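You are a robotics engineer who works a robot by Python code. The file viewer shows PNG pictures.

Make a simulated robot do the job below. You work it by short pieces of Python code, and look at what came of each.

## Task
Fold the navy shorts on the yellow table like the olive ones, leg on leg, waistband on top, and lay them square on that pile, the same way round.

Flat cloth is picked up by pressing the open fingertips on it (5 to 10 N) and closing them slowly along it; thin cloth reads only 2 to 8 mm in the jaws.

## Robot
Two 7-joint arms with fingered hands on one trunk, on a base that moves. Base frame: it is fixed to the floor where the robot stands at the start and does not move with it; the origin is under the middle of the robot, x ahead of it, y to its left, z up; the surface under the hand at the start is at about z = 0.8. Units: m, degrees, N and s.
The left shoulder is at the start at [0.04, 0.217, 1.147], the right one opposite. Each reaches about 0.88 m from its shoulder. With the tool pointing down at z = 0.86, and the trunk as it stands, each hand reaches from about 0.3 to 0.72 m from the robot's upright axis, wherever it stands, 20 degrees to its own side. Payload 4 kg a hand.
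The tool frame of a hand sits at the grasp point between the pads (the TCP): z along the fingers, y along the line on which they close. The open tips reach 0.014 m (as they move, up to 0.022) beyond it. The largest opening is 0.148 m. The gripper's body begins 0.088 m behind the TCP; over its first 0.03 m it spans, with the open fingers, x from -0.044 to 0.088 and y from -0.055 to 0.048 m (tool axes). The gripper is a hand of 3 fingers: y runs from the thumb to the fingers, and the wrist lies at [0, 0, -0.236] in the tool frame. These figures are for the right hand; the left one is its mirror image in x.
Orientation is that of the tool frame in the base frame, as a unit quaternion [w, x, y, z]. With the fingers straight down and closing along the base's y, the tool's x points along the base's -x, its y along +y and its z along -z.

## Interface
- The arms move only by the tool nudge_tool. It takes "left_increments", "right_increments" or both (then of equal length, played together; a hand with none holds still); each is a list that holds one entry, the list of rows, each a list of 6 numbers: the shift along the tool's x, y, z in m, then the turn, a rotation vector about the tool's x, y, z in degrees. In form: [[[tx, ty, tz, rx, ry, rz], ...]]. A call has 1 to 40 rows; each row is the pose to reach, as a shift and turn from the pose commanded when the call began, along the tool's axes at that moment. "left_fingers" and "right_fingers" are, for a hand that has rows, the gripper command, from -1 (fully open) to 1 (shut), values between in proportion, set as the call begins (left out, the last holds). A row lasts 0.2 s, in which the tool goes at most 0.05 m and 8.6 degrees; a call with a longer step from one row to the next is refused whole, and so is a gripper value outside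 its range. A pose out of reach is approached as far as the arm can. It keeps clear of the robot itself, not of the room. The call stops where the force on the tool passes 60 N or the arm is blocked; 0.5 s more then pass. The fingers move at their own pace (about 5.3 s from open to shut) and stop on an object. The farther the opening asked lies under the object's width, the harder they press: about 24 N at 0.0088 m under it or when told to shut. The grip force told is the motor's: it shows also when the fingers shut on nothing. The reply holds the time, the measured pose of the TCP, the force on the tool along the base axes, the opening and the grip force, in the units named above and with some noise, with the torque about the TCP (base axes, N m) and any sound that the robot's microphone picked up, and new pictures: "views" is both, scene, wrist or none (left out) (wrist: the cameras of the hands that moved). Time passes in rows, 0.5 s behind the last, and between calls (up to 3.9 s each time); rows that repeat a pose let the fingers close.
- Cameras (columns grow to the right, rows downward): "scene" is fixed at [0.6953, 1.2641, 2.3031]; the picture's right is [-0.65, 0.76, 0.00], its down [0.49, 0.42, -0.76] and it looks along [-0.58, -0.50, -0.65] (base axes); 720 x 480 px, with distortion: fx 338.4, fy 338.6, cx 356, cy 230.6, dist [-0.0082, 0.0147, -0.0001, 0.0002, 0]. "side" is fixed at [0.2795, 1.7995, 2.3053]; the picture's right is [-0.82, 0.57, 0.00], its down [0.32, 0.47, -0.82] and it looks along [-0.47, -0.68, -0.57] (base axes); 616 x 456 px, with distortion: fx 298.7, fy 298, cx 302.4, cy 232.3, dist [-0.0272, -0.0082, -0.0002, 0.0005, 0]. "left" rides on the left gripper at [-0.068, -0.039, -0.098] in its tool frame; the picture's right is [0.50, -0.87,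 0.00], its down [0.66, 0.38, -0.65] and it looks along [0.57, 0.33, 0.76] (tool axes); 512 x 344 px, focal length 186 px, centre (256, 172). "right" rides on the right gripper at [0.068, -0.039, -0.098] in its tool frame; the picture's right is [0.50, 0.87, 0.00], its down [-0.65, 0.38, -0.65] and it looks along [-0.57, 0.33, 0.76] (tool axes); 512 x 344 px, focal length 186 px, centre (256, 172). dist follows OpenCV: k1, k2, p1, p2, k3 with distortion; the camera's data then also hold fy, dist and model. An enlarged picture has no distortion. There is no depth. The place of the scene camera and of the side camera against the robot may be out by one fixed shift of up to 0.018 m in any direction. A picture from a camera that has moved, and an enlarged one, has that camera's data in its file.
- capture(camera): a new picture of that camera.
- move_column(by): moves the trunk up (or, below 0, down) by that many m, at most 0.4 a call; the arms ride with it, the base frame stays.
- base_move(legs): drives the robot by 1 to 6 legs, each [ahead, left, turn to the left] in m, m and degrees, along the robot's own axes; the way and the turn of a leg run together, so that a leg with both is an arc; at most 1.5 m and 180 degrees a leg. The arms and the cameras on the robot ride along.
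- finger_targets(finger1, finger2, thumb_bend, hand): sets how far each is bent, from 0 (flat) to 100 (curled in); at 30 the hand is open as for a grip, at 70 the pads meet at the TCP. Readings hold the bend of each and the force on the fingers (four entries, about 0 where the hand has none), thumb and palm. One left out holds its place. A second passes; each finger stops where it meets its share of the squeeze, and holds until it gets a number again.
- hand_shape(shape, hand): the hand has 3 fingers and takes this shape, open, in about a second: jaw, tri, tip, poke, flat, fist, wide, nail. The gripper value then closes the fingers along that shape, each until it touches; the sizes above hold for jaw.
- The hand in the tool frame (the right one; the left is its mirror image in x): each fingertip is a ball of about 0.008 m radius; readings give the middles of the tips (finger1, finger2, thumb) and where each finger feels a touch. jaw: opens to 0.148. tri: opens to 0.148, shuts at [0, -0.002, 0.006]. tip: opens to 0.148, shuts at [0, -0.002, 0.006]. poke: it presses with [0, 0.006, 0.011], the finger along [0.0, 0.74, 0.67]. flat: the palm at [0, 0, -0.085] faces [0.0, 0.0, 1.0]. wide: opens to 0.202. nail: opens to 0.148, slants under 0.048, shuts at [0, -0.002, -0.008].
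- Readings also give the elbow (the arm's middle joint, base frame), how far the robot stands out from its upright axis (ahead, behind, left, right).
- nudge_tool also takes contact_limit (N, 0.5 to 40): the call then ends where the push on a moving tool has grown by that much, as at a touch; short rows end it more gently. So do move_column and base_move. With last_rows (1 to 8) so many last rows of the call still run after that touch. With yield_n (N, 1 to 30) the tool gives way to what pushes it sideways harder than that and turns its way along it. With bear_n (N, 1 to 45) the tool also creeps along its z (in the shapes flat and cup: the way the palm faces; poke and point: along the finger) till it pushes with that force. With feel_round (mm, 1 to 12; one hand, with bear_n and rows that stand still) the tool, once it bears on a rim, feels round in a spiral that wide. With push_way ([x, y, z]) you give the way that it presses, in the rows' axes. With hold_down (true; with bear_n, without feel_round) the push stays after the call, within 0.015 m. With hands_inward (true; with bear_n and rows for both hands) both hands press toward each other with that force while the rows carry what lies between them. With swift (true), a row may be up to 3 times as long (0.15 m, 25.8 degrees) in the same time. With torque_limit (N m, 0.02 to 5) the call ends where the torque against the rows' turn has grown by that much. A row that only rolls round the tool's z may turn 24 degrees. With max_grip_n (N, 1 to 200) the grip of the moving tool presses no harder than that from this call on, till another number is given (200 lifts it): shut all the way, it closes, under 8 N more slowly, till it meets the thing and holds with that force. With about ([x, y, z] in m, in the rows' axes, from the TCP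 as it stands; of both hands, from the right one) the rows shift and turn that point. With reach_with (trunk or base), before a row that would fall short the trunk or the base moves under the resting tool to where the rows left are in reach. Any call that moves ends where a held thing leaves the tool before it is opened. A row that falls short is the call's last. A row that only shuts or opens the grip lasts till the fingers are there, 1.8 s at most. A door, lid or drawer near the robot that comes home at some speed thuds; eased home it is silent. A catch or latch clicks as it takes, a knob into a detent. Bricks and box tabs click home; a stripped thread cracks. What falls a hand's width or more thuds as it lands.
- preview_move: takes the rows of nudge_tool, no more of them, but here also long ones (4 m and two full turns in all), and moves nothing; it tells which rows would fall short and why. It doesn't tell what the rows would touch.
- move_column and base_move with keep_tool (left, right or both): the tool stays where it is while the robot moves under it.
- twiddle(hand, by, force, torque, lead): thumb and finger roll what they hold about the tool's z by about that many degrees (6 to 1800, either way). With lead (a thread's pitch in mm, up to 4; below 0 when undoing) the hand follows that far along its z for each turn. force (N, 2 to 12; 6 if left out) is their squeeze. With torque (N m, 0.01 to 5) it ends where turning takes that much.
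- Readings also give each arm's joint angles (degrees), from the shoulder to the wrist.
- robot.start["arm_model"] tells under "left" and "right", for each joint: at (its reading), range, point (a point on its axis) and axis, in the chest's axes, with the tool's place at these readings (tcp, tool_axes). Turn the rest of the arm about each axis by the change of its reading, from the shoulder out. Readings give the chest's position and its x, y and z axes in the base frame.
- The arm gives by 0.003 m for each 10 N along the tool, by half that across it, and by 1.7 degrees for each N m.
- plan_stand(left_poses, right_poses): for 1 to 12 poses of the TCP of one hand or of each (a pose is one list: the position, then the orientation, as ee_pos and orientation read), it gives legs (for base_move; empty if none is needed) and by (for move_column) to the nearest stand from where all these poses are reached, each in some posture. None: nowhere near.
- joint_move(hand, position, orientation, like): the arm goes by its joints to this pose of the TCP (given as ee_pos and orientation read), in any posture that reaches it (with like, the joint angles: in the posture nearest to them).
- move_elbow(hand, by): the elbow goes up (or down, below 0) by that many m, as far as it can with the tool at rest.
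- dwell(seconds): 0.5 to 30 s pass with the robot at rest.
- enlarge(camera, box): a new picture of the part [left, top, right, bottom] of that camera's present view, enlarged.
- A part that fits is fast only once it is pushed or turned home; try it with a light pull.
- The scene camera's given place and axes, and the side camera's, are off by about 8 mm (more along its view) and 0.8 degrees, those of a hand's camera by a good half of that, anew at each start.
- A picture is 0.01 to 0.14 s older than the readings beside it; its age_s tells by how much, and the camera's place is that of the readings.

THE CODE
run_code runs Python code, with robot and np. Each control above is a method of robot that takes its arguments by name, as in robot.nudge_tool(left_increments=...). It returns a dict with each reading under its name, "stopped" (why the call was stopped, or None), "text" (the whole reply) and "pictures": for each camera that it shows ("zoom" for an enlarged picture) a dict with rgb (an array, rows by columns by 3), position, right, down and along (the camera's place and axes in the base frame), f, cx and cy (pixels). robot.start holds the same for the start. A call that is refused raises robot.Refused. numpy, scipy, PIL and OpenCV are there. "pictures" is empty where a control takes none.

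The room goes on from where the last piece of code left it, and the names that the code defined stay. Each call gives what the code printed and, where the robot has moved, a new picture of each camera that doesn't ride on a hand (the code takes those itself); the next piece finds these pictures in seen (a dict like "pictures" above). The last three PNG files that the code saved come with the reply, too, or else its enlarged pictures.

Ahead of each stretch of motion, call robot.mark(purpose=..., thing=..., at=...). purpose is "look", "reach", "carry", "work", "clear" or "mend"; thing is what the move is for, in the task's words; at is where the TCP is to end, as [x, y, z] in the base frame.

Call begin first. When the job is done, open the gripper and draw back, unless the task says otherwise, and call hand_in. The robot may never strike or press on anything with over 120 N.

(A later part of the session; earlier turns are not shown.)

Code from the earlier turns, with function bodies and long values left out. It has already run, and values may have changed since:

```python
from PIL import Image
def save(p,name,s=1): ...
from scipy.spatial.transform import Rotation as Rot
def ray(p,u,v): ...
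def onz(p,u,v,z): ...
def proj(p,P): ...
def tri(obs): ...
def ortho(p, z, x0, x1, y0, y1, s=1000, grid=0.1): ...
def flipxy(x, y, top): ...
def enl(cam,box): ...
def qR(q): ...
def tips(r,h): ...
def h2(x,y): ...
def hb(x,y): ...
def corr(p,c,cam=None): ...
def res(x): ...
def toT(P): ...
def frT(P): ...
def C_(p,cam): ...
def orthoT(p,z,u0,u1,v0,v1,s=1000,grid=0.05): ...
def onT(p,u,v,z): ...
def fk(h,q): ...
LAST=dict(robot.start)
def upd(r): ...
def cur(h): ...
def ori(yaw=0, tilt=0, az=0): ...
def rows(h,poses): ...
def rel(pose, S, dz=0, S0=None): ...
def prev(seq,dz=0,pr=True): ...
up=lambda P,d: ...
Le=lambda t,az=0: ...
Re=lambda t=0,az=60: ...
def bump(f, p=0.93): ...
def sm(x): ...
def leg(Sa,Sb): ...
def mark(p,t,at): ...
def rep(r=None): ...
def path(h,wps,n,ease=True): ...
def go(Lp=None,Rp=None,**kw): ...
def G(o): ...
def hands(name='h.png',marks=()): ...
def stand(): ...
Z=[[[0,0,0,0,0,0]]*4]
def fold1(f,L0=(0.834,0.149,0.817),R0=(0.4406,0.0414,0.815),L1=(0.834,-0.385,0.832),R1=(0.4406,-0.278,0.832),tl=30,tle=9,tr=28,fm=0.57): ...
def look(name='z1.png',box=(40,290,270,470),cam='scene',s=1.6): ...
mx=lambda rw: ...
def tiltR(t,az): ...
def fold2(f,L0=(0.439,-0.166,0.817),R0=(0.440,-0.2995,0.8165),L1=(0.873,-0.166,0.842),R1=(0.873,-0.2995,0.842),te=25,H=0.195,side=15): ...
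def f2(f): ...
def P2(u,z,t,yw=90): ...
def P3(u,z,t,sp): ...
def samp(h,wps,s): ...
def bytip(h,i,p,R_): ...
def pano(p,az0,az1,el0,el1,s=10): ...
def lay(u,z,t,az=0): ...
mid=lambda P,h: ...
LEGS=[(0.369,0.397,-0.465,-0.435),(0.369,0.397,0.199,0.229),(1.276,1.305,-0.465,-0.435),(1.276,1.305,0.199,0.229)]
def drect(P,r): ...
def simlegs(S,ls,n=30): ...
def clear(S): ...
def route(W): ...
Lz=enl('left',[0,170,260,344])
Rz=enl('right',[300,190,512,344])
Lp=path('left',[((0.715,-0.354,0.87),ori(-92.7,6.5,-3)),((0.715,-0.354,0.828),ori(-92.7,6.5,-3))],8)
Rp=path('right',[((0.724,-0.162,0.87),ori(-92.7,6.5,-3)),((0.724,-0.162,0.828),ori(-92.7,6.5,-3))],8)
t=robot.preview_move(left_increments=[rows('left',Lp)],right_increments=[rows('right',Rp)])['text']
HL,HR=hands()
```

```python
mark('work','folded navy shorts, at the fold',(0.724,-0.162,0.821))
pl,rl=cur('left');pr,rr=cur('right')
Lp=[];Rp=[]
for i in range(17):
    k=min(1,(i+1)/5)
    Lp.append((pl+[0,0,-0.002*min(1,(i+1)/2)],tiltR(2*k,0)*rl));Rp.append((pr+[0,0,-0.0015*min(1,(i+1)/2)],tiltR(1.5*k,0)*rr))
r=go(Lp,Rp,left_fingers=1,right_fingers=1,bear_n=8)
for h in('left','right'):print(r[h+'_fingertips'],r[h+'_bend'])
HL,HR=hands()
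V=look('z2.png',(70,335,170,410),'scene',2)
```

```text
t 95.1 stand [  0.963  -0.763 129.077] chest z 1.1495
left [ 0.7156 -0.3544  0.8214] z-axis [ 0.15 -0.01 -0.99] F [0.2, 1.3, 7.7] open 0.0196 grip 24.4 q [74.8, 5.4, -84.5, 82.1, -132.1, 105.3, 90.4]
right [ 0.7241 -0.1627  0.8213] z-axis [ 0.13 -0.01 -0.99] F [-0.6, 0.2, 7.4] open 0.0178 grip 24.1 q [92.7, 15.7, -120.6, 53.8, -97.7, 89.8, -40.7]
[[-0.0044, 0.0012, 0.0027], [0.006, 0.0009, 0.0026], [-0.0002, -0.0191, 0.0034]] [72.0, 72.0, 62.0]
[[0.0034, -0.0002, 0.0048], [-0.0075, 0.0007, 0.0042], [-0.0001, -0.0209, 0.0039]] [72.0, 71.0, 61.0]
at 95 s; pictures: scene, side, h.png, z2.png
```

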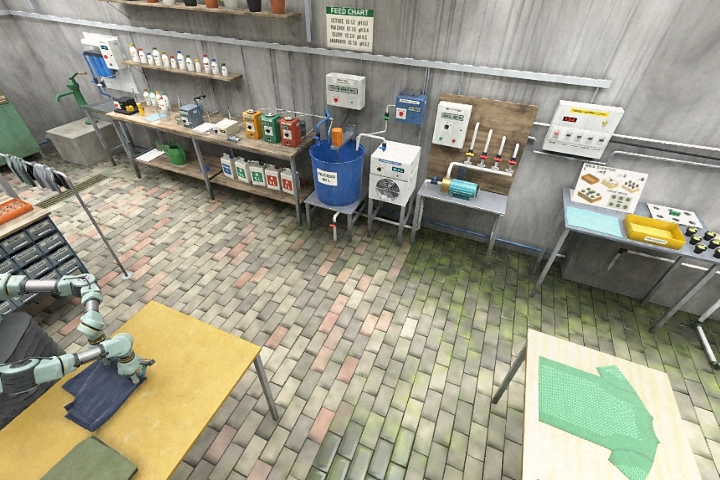

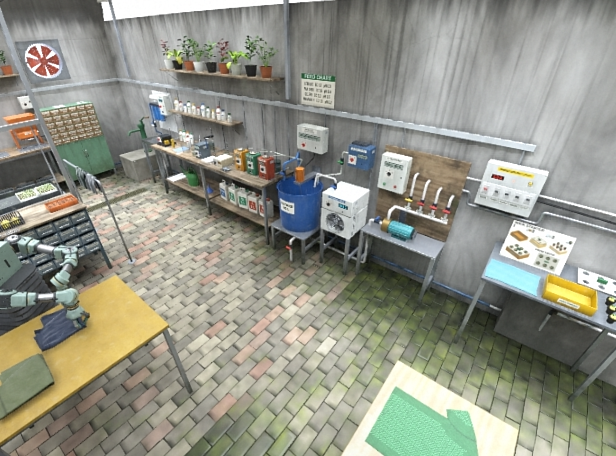

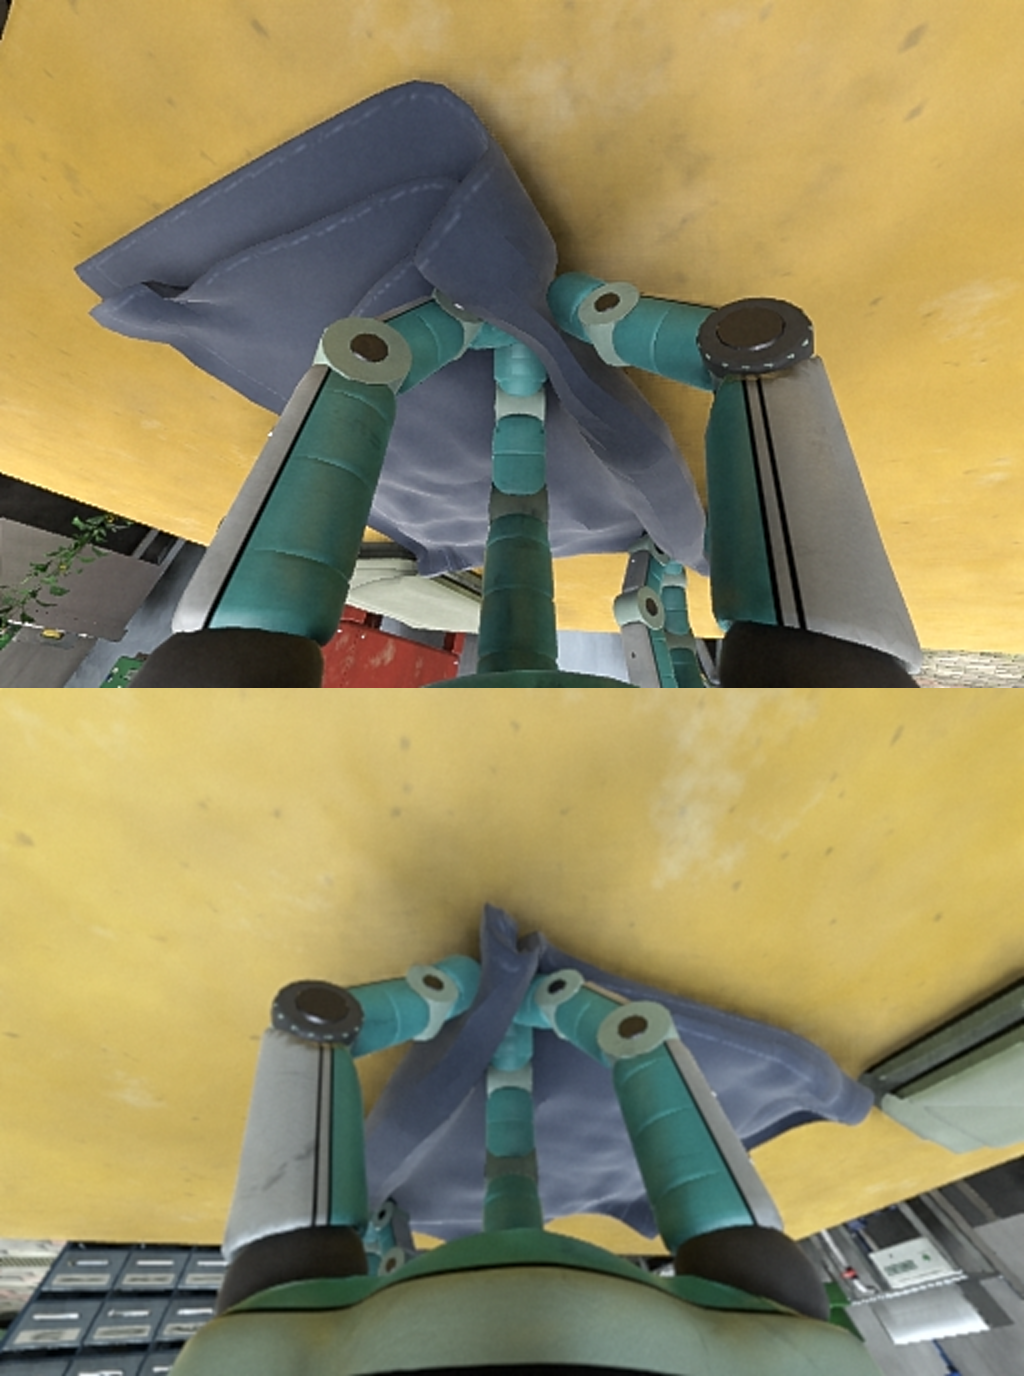

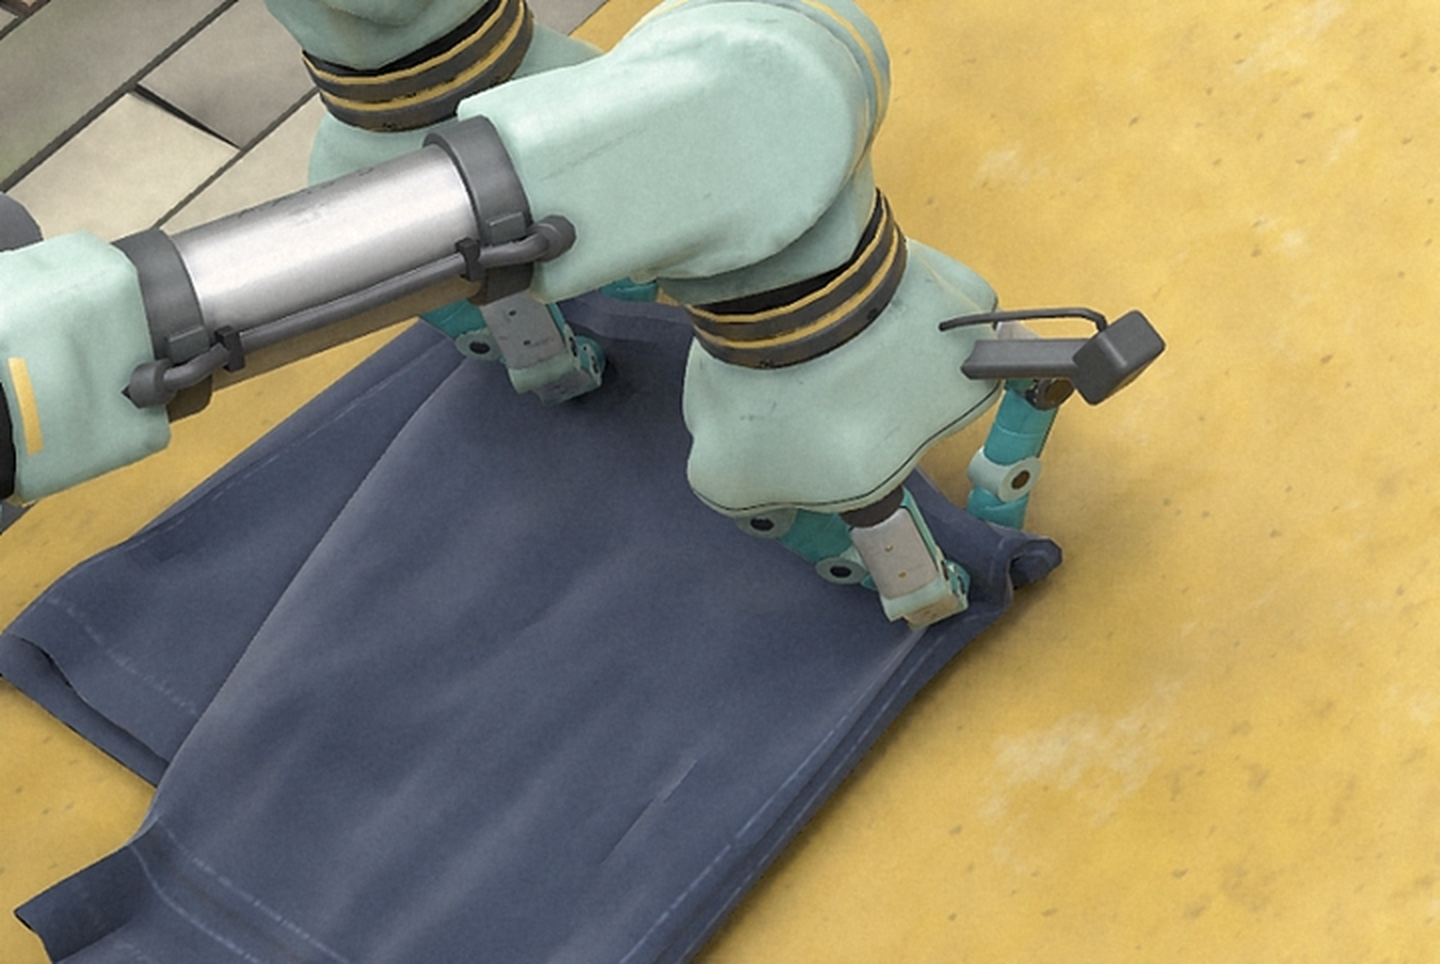

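```python
mark('carry','folded navy shorts, onto the olive pile',(0.99,0.095,0.86))
pl,rl=cur('left');pr,rr=cur('right')
w=[(0.004,0.03,0),(0.03,0.12,3),(0.045,0.22,8),(0.045,0.30,11)]
Lp=path('left',[(pl+[a,0,b],tiltR(c,0)*rl) for a,b,c in w],16);Rp=path('right',[(pr+[a,0,b],tiltR(c,0)*rr) for a,b,c in w],16)
t=robot.preview_move(left_increments=[rows('left',Lp)],right_increments=[rows('right',Rp)])['text'];print(t)
if 'every row' in t: r=go(Lp,Rp)
HL,HR=hands()
V=look('z2.png',(20,300,170,420),'scene',1.6);V2=look('z1.png',(0,250,120,350),'side',1.6)
```

```text
every row is in reach
left fingertips at the last pose, as now bent (base frame): [[0.834, -0.115, 1.115], [0.832, -0.105, 1.115], [0.815, -0.116, 1.109]]
right fingertips at the last pose, as now bent (base frame): [[0.783, 0.077, 1.114], [0.787, 0.067, 1.114], [0.765, 0.069, 1.107]]
t 99.6 stand [  0.962  -0.761 129.077] chest z 1.1493
left [ 0.7604 -0.3541  1.1176] z-axis [ 0.33 -0.   -0.94] F [0.0, 0.0, -1.6] open 0.0192 grip 24.4 q [101.2, 1.6, -69.1, 74.3, -113.2, 126.0, 84.3]
right [ 0.7693 -0.1626  1.1178] z-axis [ 0.33 -0.01 -0.94] F [0.0, 0.4, 0.1] open 0.0168 grip 24.3 q [120.6, 8.7, -133.9, 41.5, -103.7, 137.2, -80.6]
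at 102 s; pictures: scene, side, h.png, z2.png, z1.png
```

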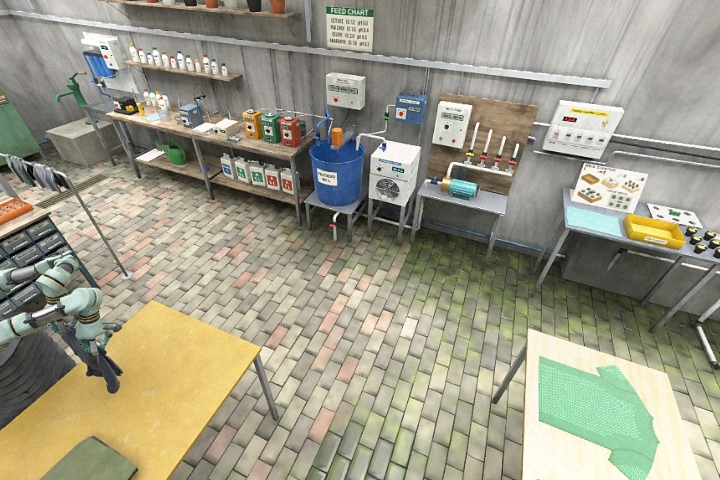

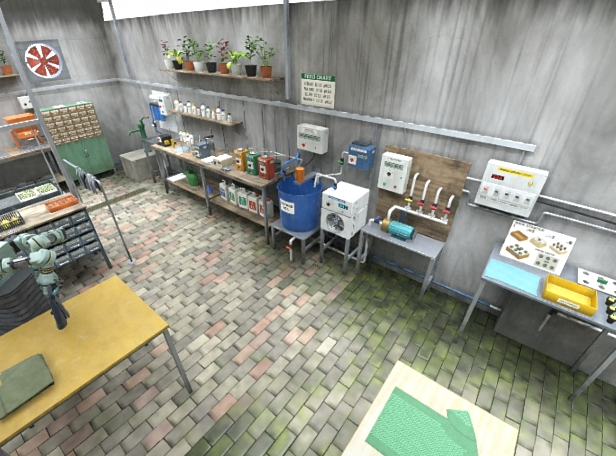

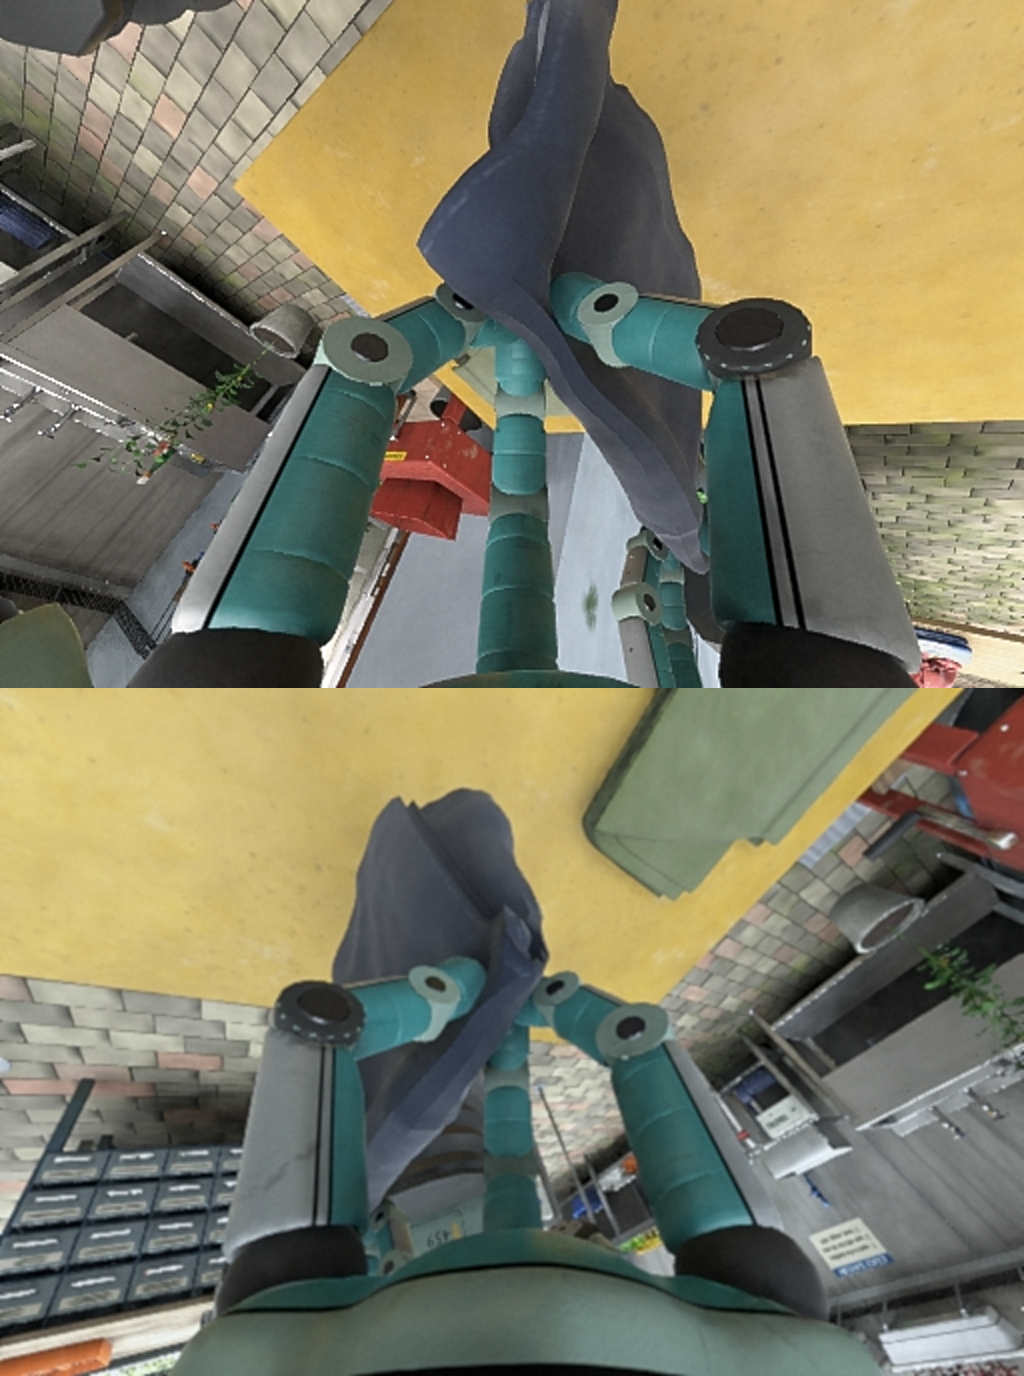

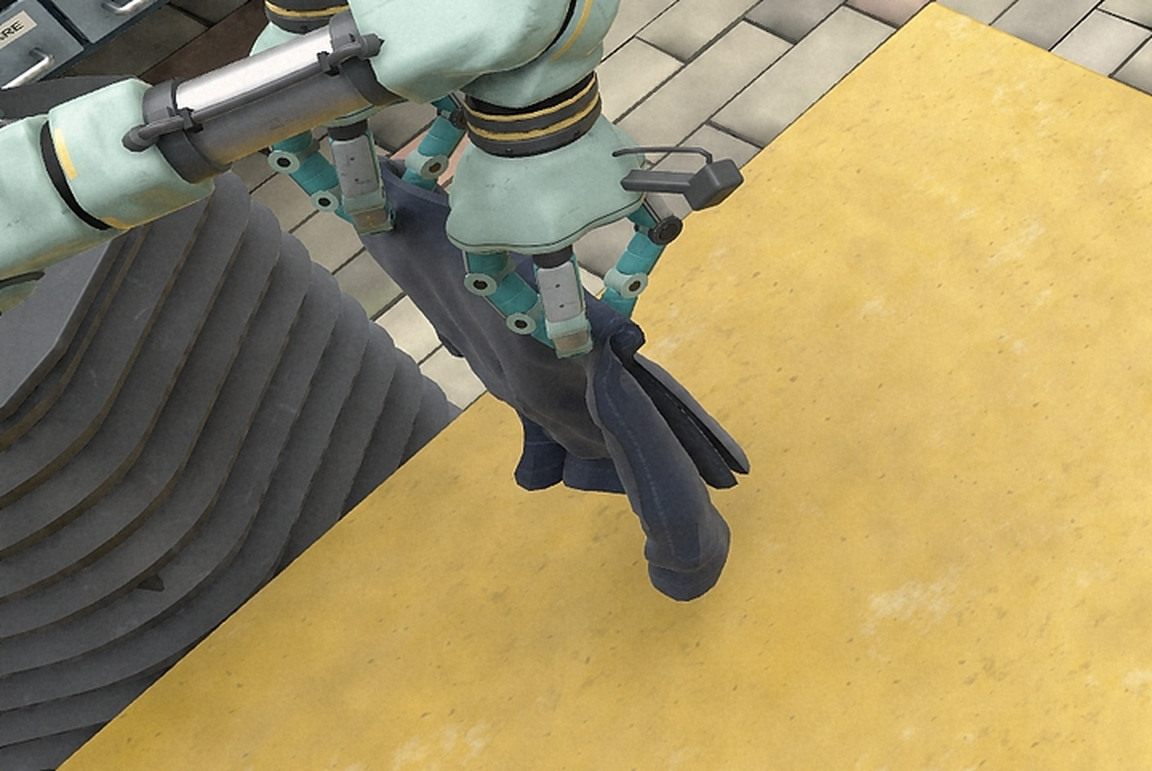

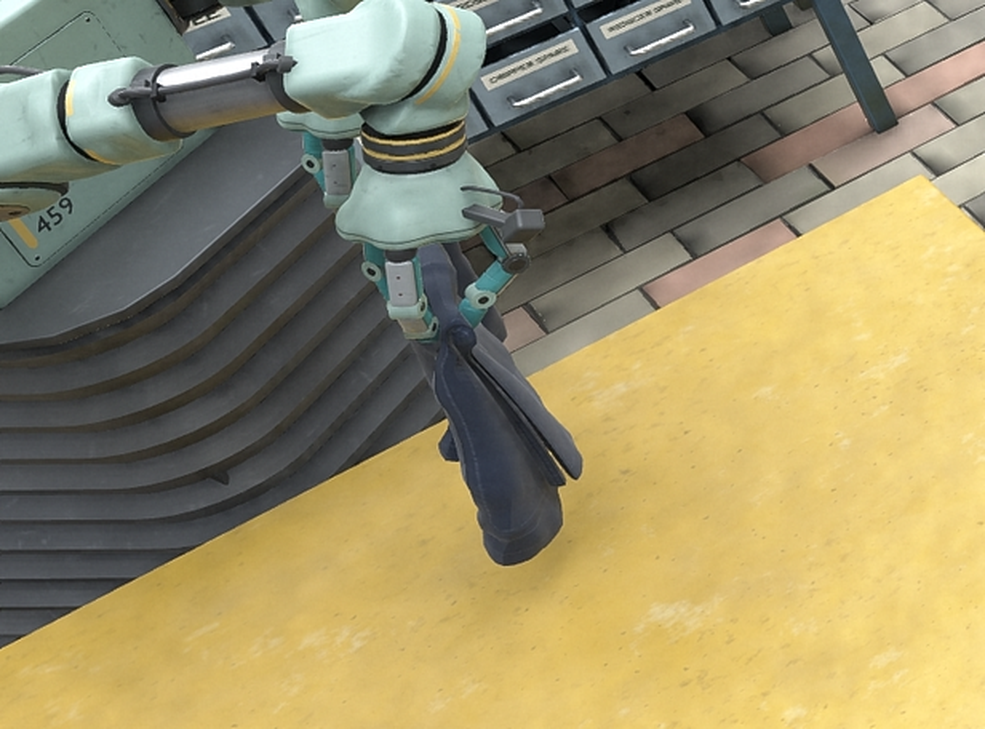

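```python
Lz2=enl('left',[140,170,290,290]);Rz2=enl('right',[380,0,512,150])
Image.fromarray(np.vstack([pano(Lz2,65,-5,-35,5,s=18),pano(Rz2,45,-25,-40,0,s=18)])).save('o2.png')
print(toT(Lz2['position']),toT(Rz2['position']))
Image.fromarray(orthoT(HR,0.0,1.0,3.2,-1.8,0.8,s=350,grid=0.2)).save('o.png')
Image.fromarray(orthoT(HL,0.0,1.0,3.2,-1.8,0.8,s=350,grid=0.2)).save('o3.png')
```

```text
[ 0.68689412 -0.41911206  1.1963    ] [ 0.70293854 -0.09265297  1.1978    ]
at 102 s; pictures: o2.png, o.png, o3.png
```

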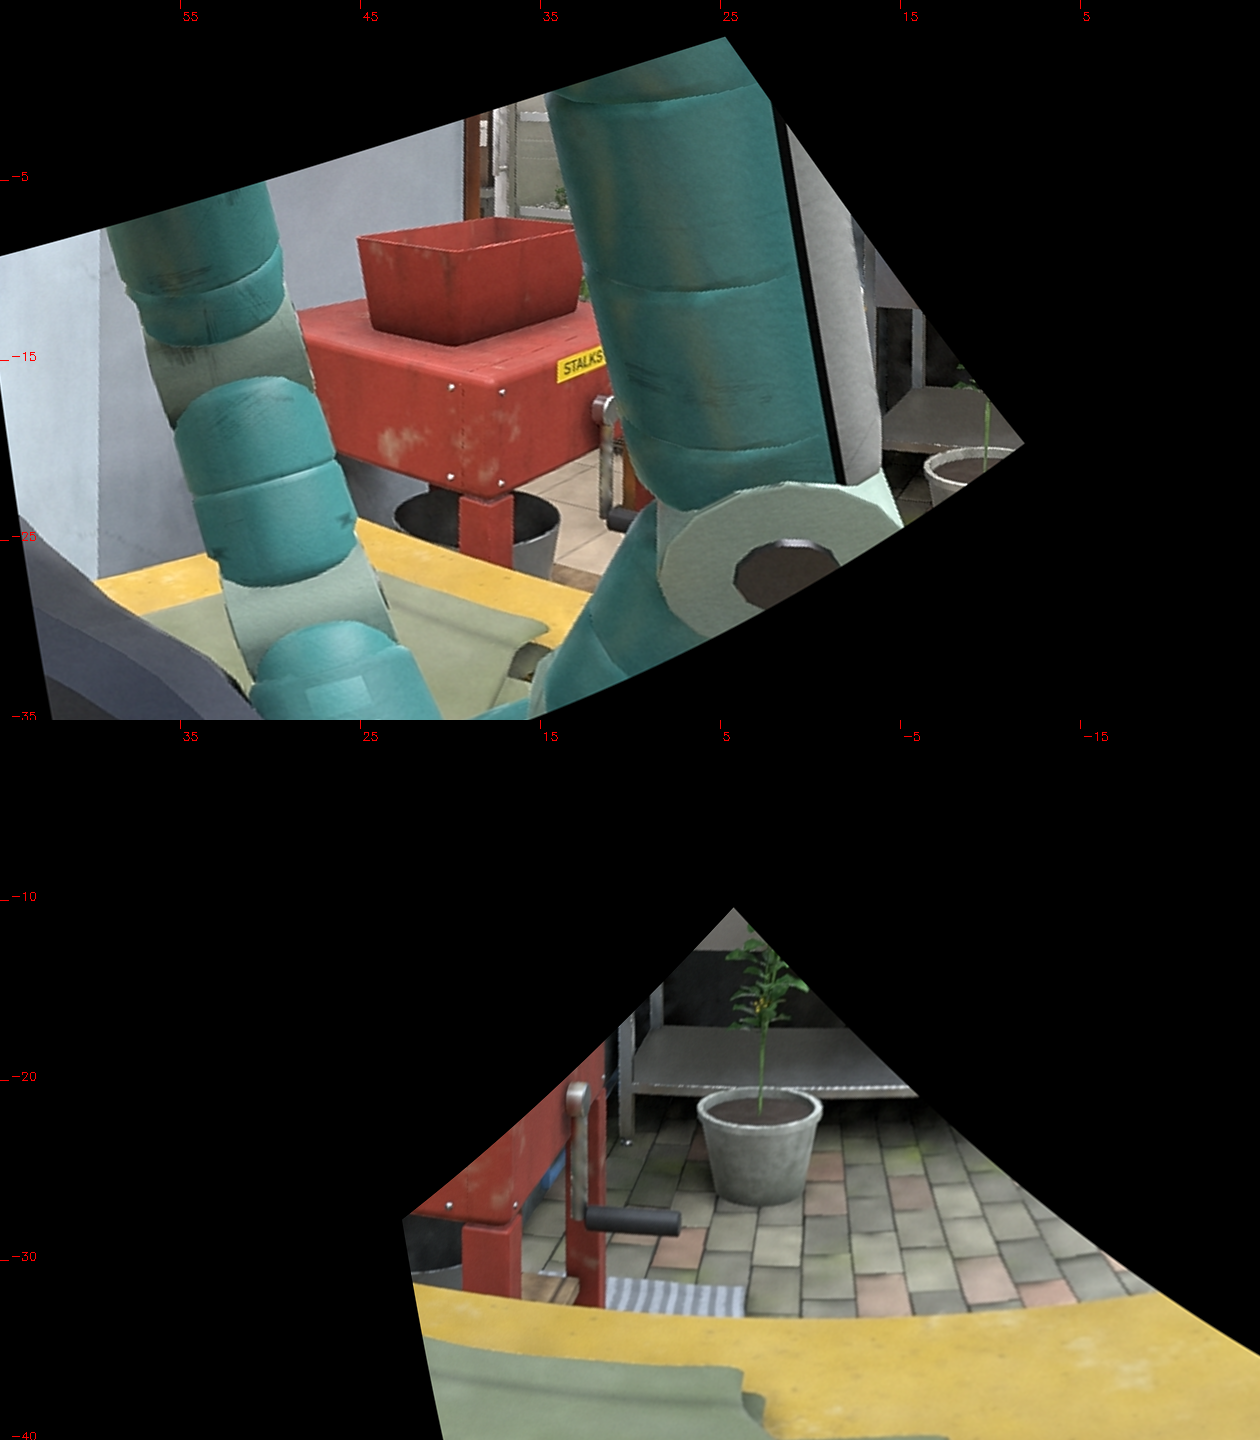

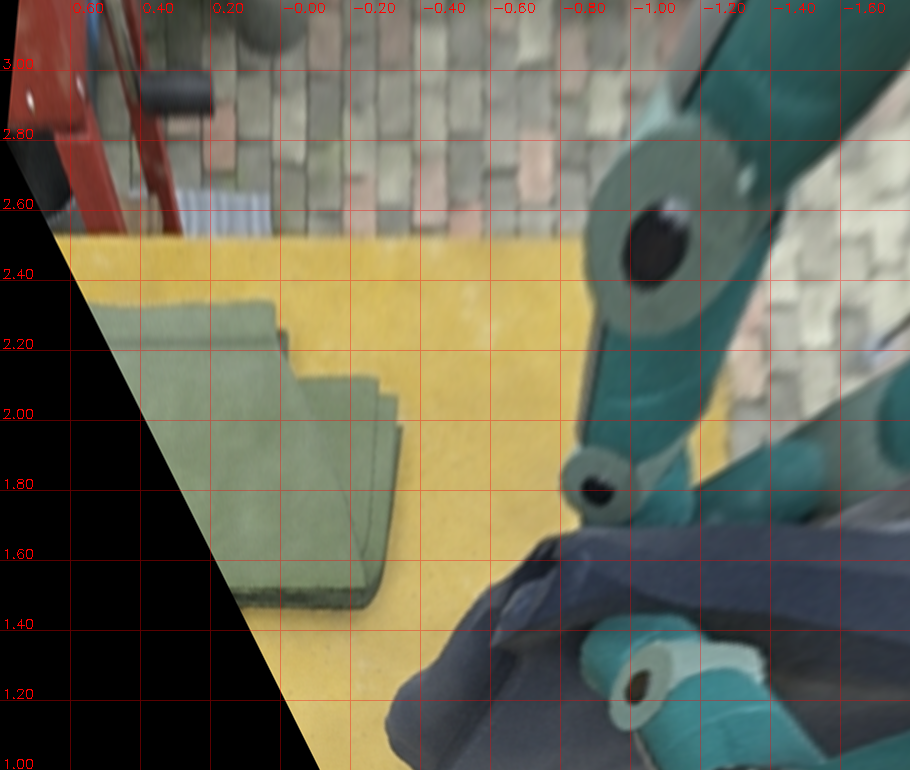

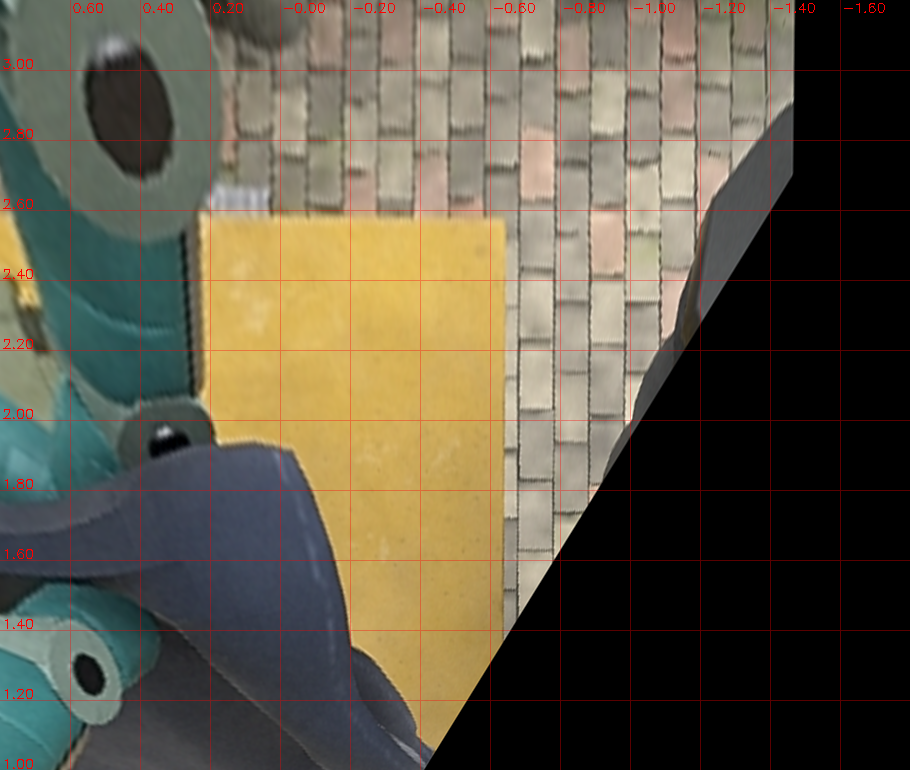

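```python
S6=np.array((1.572,-0.265,163))
def lay(u,z,t,dv=0):
    az=0 if t>=0 else 180
    return ((u-0.002,-0.088+dv,z),ori(-91.3,abs(t),az)),((u+0.0025,0.1035+dv,z),ori(-91.3,abs(t),az))
WP=[(1.27,1.118,20),(1.25,1.04,22),(1.20,0.994,24),(1.145,0.968,22),(1.09,0.935,16),(1.04,0.893,7),(1.0,0.854,0)]
prev([(S6,*lay(*w)) for w in WP]+[(S6,*lay(0.96,0.856,-14))])
ls,T=route([(1.52,-0.76,138),S6])
ls,T=route([(1.57,-0.70,140),S6])
ls,T=route([(1.40,-0.80,128),(1.63,-0.52,155),S6])
ls,T=route([(1.25,-0.80,115),(1.63,-0.45,175),S6])
```

```text
every row is in reach
[[-0.384 -0.406  8.923]
 [ 0.2   -0.46  25.   ]] 
clear leg/top [[0.026, 0.038], [-0.008, 0.016]] end [  1.572  -0.265 163.   ]
[[-0.383 -0.477 10.923]
 [ 0.207 -0.386 23.   ]] 
clear leg/top [[-0.006, 0.014], [0.007, 0.016]] end [  1.572  -0.265 163.   ]
[[-3.030e-01 -3.180e-01 -1.077e+00]
 [-6.000e-03 -3.660e-01  2.700e+01]
 [ 1.460e-01 -2.170e-01  8.000e+00]] 
clear leg/top [[0.042, 0.037], [0.027, 0.064], [0.022, 0.016]] end [  1.572  -0.265 163.   ]
[[ -0.186  -0.224 -14.077]
 [ -0.116  -0.528  60.   ]
 [  0.092  -0.171 -12.   ]] 
clear leg/top [[0.052, 0.036], [-0.002, 0.023], [0.021, 0.016]] end [  1.572  -0.265 163.   ]
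at 102 s; pictures: scene, side
```

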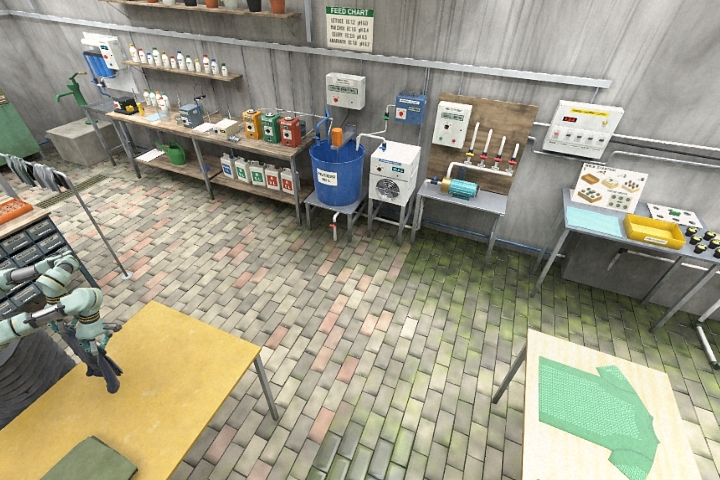

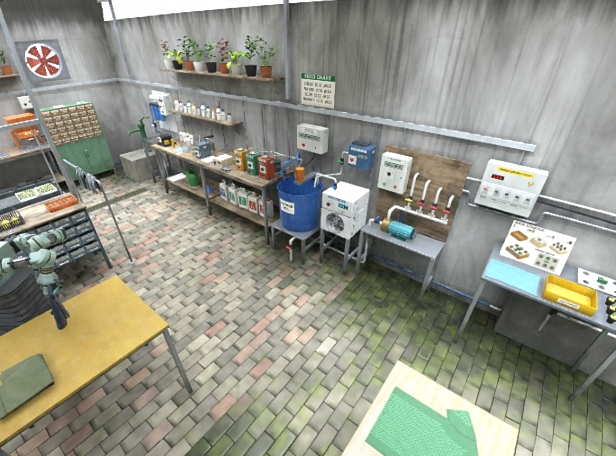

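```python
S6=np.array((1.585,-0.255,165))
A=lay(1.255,1.118,20)
La=rel(A[0],S6);Ra=rel(A[1],S6);print(La[0],Ra[0])
Lp=path('left',[La],12);Rp=path('right',[Ra],12)
t=robot.preview_move(left_increments=[rows('left',Lp)],right_increments=[rows('right',Rp)])['text'];print(t)
d=[np.linalg.norm(a[0]-b[0]) for a,b in zip(Lp,Rp)];print(np.round(d,4))
ls,T=route([(1.56,-0.775,138)])
if 'every row' in t:
    r=go(Lp,Rp)
    if not r['stopped']:
        r=robot.base_move(legs=ls);rep(r)
HL,HR=hands()
Image.fromarray(np.hstack([orthoT(HL,0.0,1.0,2.6,-1.0,0.6,s=500,grid=0.2),orthoT(HR,0.0,1.0,2.6,-1.0,0.6,s=500,grid=0.2)])).save('o.png')
Image.fromarray(np.hstack([orthoT(HL,0.8,0.9,1.5,-0.6,0.3,s=900,grid=0.05),orthoT(HR,0.8,0.9,1.5,-0.6,0.3,s=900,grid=0.05)])).save('o2.png')
```

```text
[ 0.79129616 -0.43114169  1.118     ] [ 0.90729415 -0.27870493  1.118     ]
every row is in reach
left fingertips at the last pose, as now bent (base frame): [[0.884, -0.18, 1.116], [0.888, -0.171, 1.116], [0.868, -0.17, 1.109]]
right fingertips at the last pose, as now bent (base frame): [[0.951, 0.006, 1.113], [0.948, -0.003, 1.113], [0.933, 0.01, 1.106]]
[0.19   0.188  0.1861 0.1844 0.1833 0.1829 0.1833 0.1844 0.186  0.1879
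 0.1899 0.1916]
[[-0.422 -0.424  8.923]] 
clear leg/top [[0.035, 0.038]] end [  1.56   -0.775 138.   ]
t 105.6 stand [  0.963  -0.761 129.077] chest z 1.1486
left [ 0.7913 -0.4316  1.1181] z-axis [ 0.28 -0.2  -0.94] F [1.1, 0.7, -0.9] open 0.0192 grip 24.0 q [103.9, 2.6, -72.4, 85.0, -104.3, 130.5, 58.8]
right [ 0.9068 -0.2791  1.1171] z-axis [ 0.28 -0.19 -0.94] F [-0.3, 0.5, -0.3] open 0.0168 grip 23.6 q [130.0, 39.8, -115.9, 95.5, -99.5, 134.1, -13.5]
t 109.5 stand [  1.564  -0.771 138.088] chest z 1.1486
left [ 1.3412 -0.4724  1.1175] z-axis [ 0.31 -0.16 -0.94] F [1.9, 1.6, -0.3] open 0.0192 grip 24.1 q [103.8, 2.7, -72.4, 85.0, -104.3, 130.5, 58.7]
right [ 1.432  -0.3041  1.1165] z-axis [ 0.3  -0.15 -0.94] F [0.4, 0.3, 0.2] open 0.0168 grip 23.8 q [129.8, 39.8, -115.7, 95.4, -99.3, 134.0, -13.6]
at 111 s; pictures: scene, side, h.png, o.png, o2.png
```

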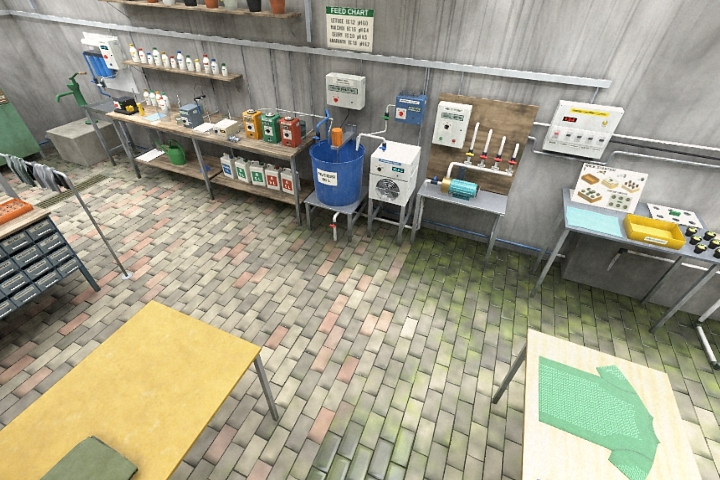

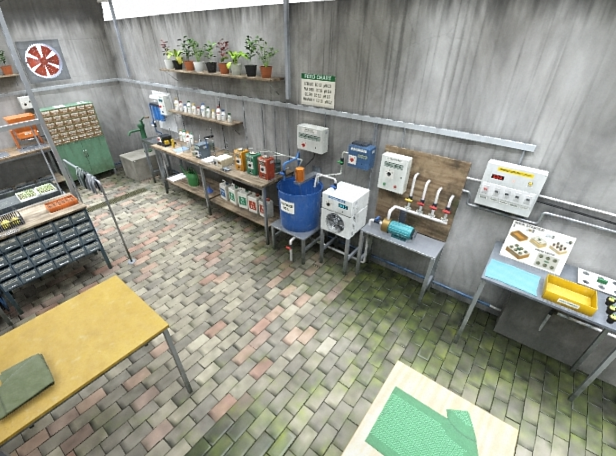

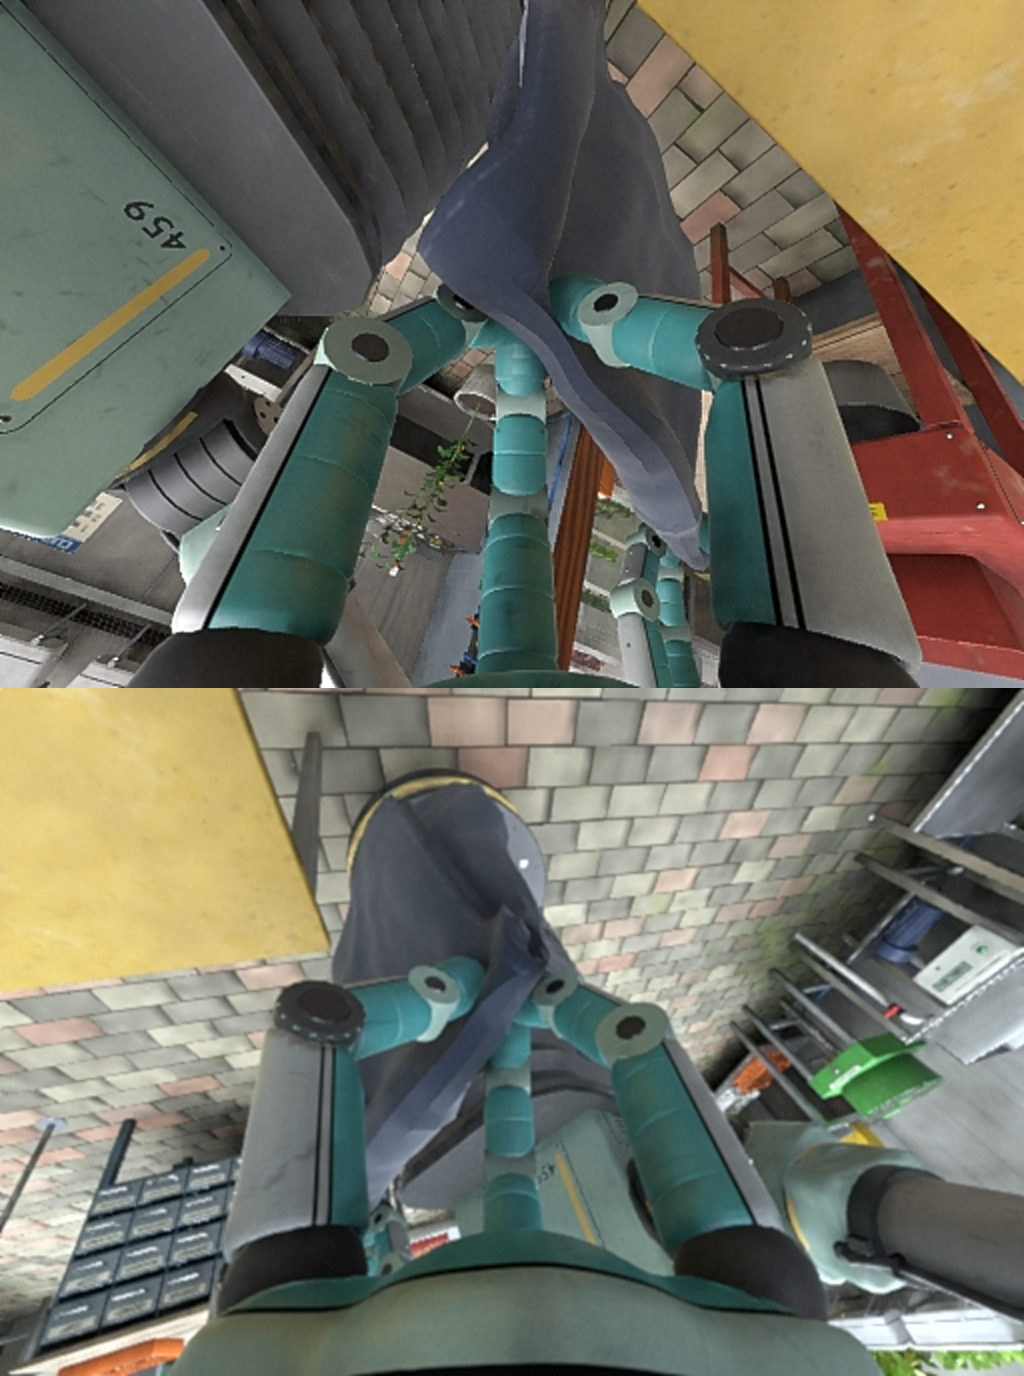

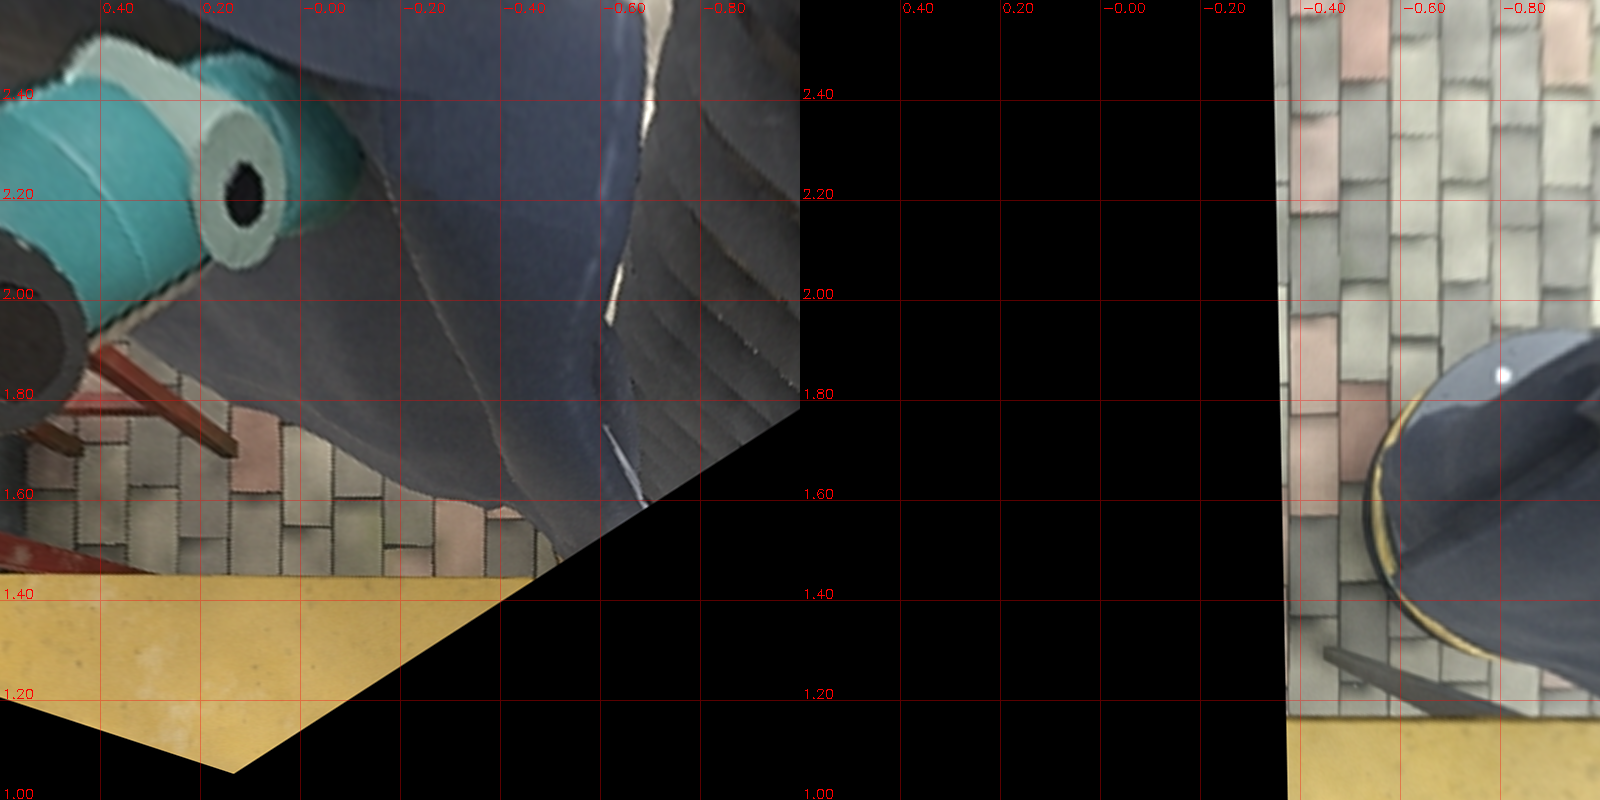

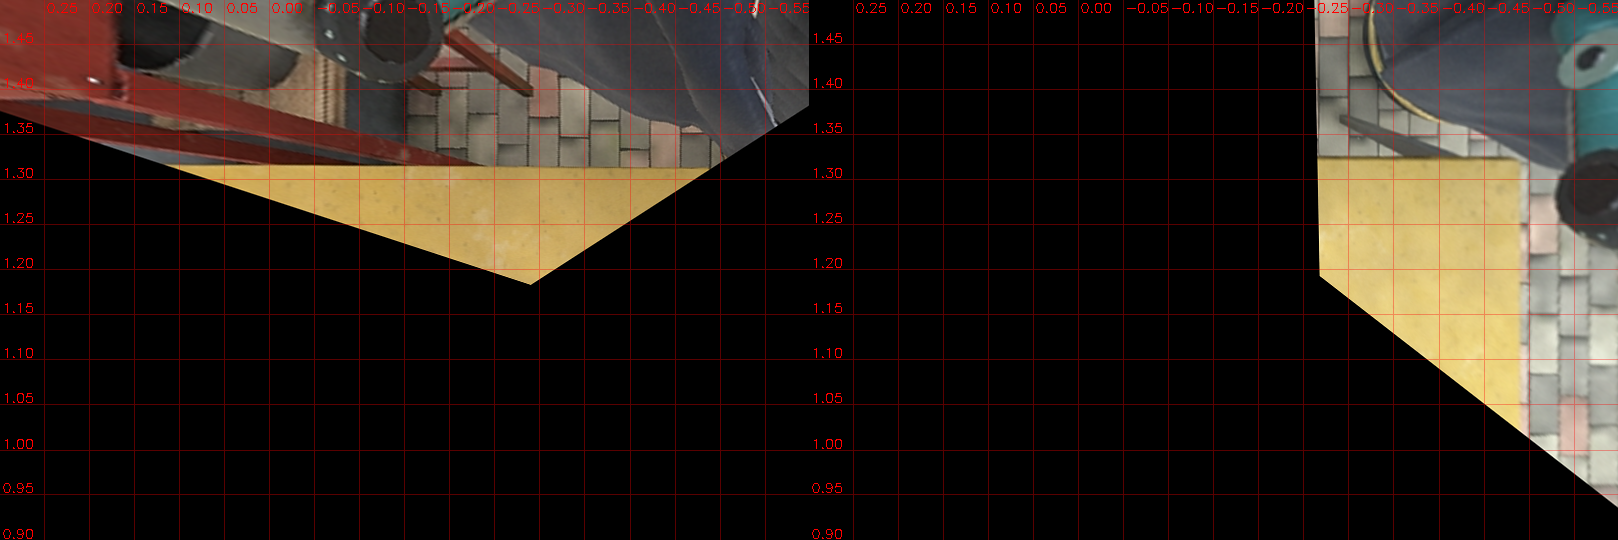

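```python
LEGS[2]=(1.28,1.311,-0.467,-0.435)
S6=np.array((1.588,-0.255,165))
ls,T=route([(1.66,-0.50,152),S6])
S0_=stand()
def ride(P,S): 
    r_=Rot.from_euler('z',S[2]-S0_[2],degrees=True);return r_.apply(np.array(P)-[S0_[0],S0_[1],0])+[S[0],S[1],0]
el=toT(LAST['right_elbow'])
for S in T[9::10]: print(S.round(2),'elbow',ride(el,S).round(2),'right hand',ride(cur('right')[0],S).round(2))
ok=min(min(clear(s)) for s in T)>0.022
print(ok)
if ok:
    mark('carry','folded navy shorts, onto the olive pile',(1.0,0.1035,0.854))
    r=robot.base_move(legs=ls);rep(r);print(clear(stand()))
    HL,HR=hands()
    V2=look('z1.png',(0,310,110,440),'side',1.8)
```

```text
[[ 0.077 -0.278 13.912]
 [ 0.157 -0.202 13.   ]] 
clear leg/top [[0.067, 0.099], [0.043, 0.033]] end [  1.588  -0.255 165.   ]
[  1.6   -0.68 142.73] elbow [ 1.64 -0.18  1.33] right hand [ 1.43 -0.23  1.12]
[  1.64  -0.59 147.36] elbow [ 1.64 -0.08  1.33] right hand [ 1.43 -0.15  1.12]
[  1.66  -0.5  152.  ] elbow [1.62 0.01 1.33] right hand [ 1.42 -0.08  1.12]
[  1.64  -0.42 156.33] elbow [1.56 0.09 1.33] right hand [ 1.37 -0.01  1.12]
[  1.62  -0.33 160.67] elbow [1.5  0.16 1.33] right hand [1.32 0.05 1.12]
[  1.59  -0.25 165.  ] elbow [1.43 0.23 1.33] right hand [1.26 0.1  1.12]
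True
t 116.5 stand [   1.588   -0.249 -194.89 ] chest z 1.1486
left [ 1.2541 -0.0838  1.1179] z-axis [ 0.35  0.   -0.94] F [0.3, 0.6, 0.1] open 0.0192 grip 23.8 q [103.8, 2.7, -72.4, 85.1, -104.3, 130.5, 58.7]
right [1.2588 0.1073 1.117 ] z-axis [ 0.34  0.   -0.94] F [0.2, 0.0, -0.5] open 0.0168 grip 23.1 q [129.8, 40.0, -115.7, 95.5, -99.3, 133.9, -13.5]
(np.float64(0.053703013666619226), np.float64(0.03344940140907689))
at 120 s; pictures: scene, side, h.png, z1.png
```

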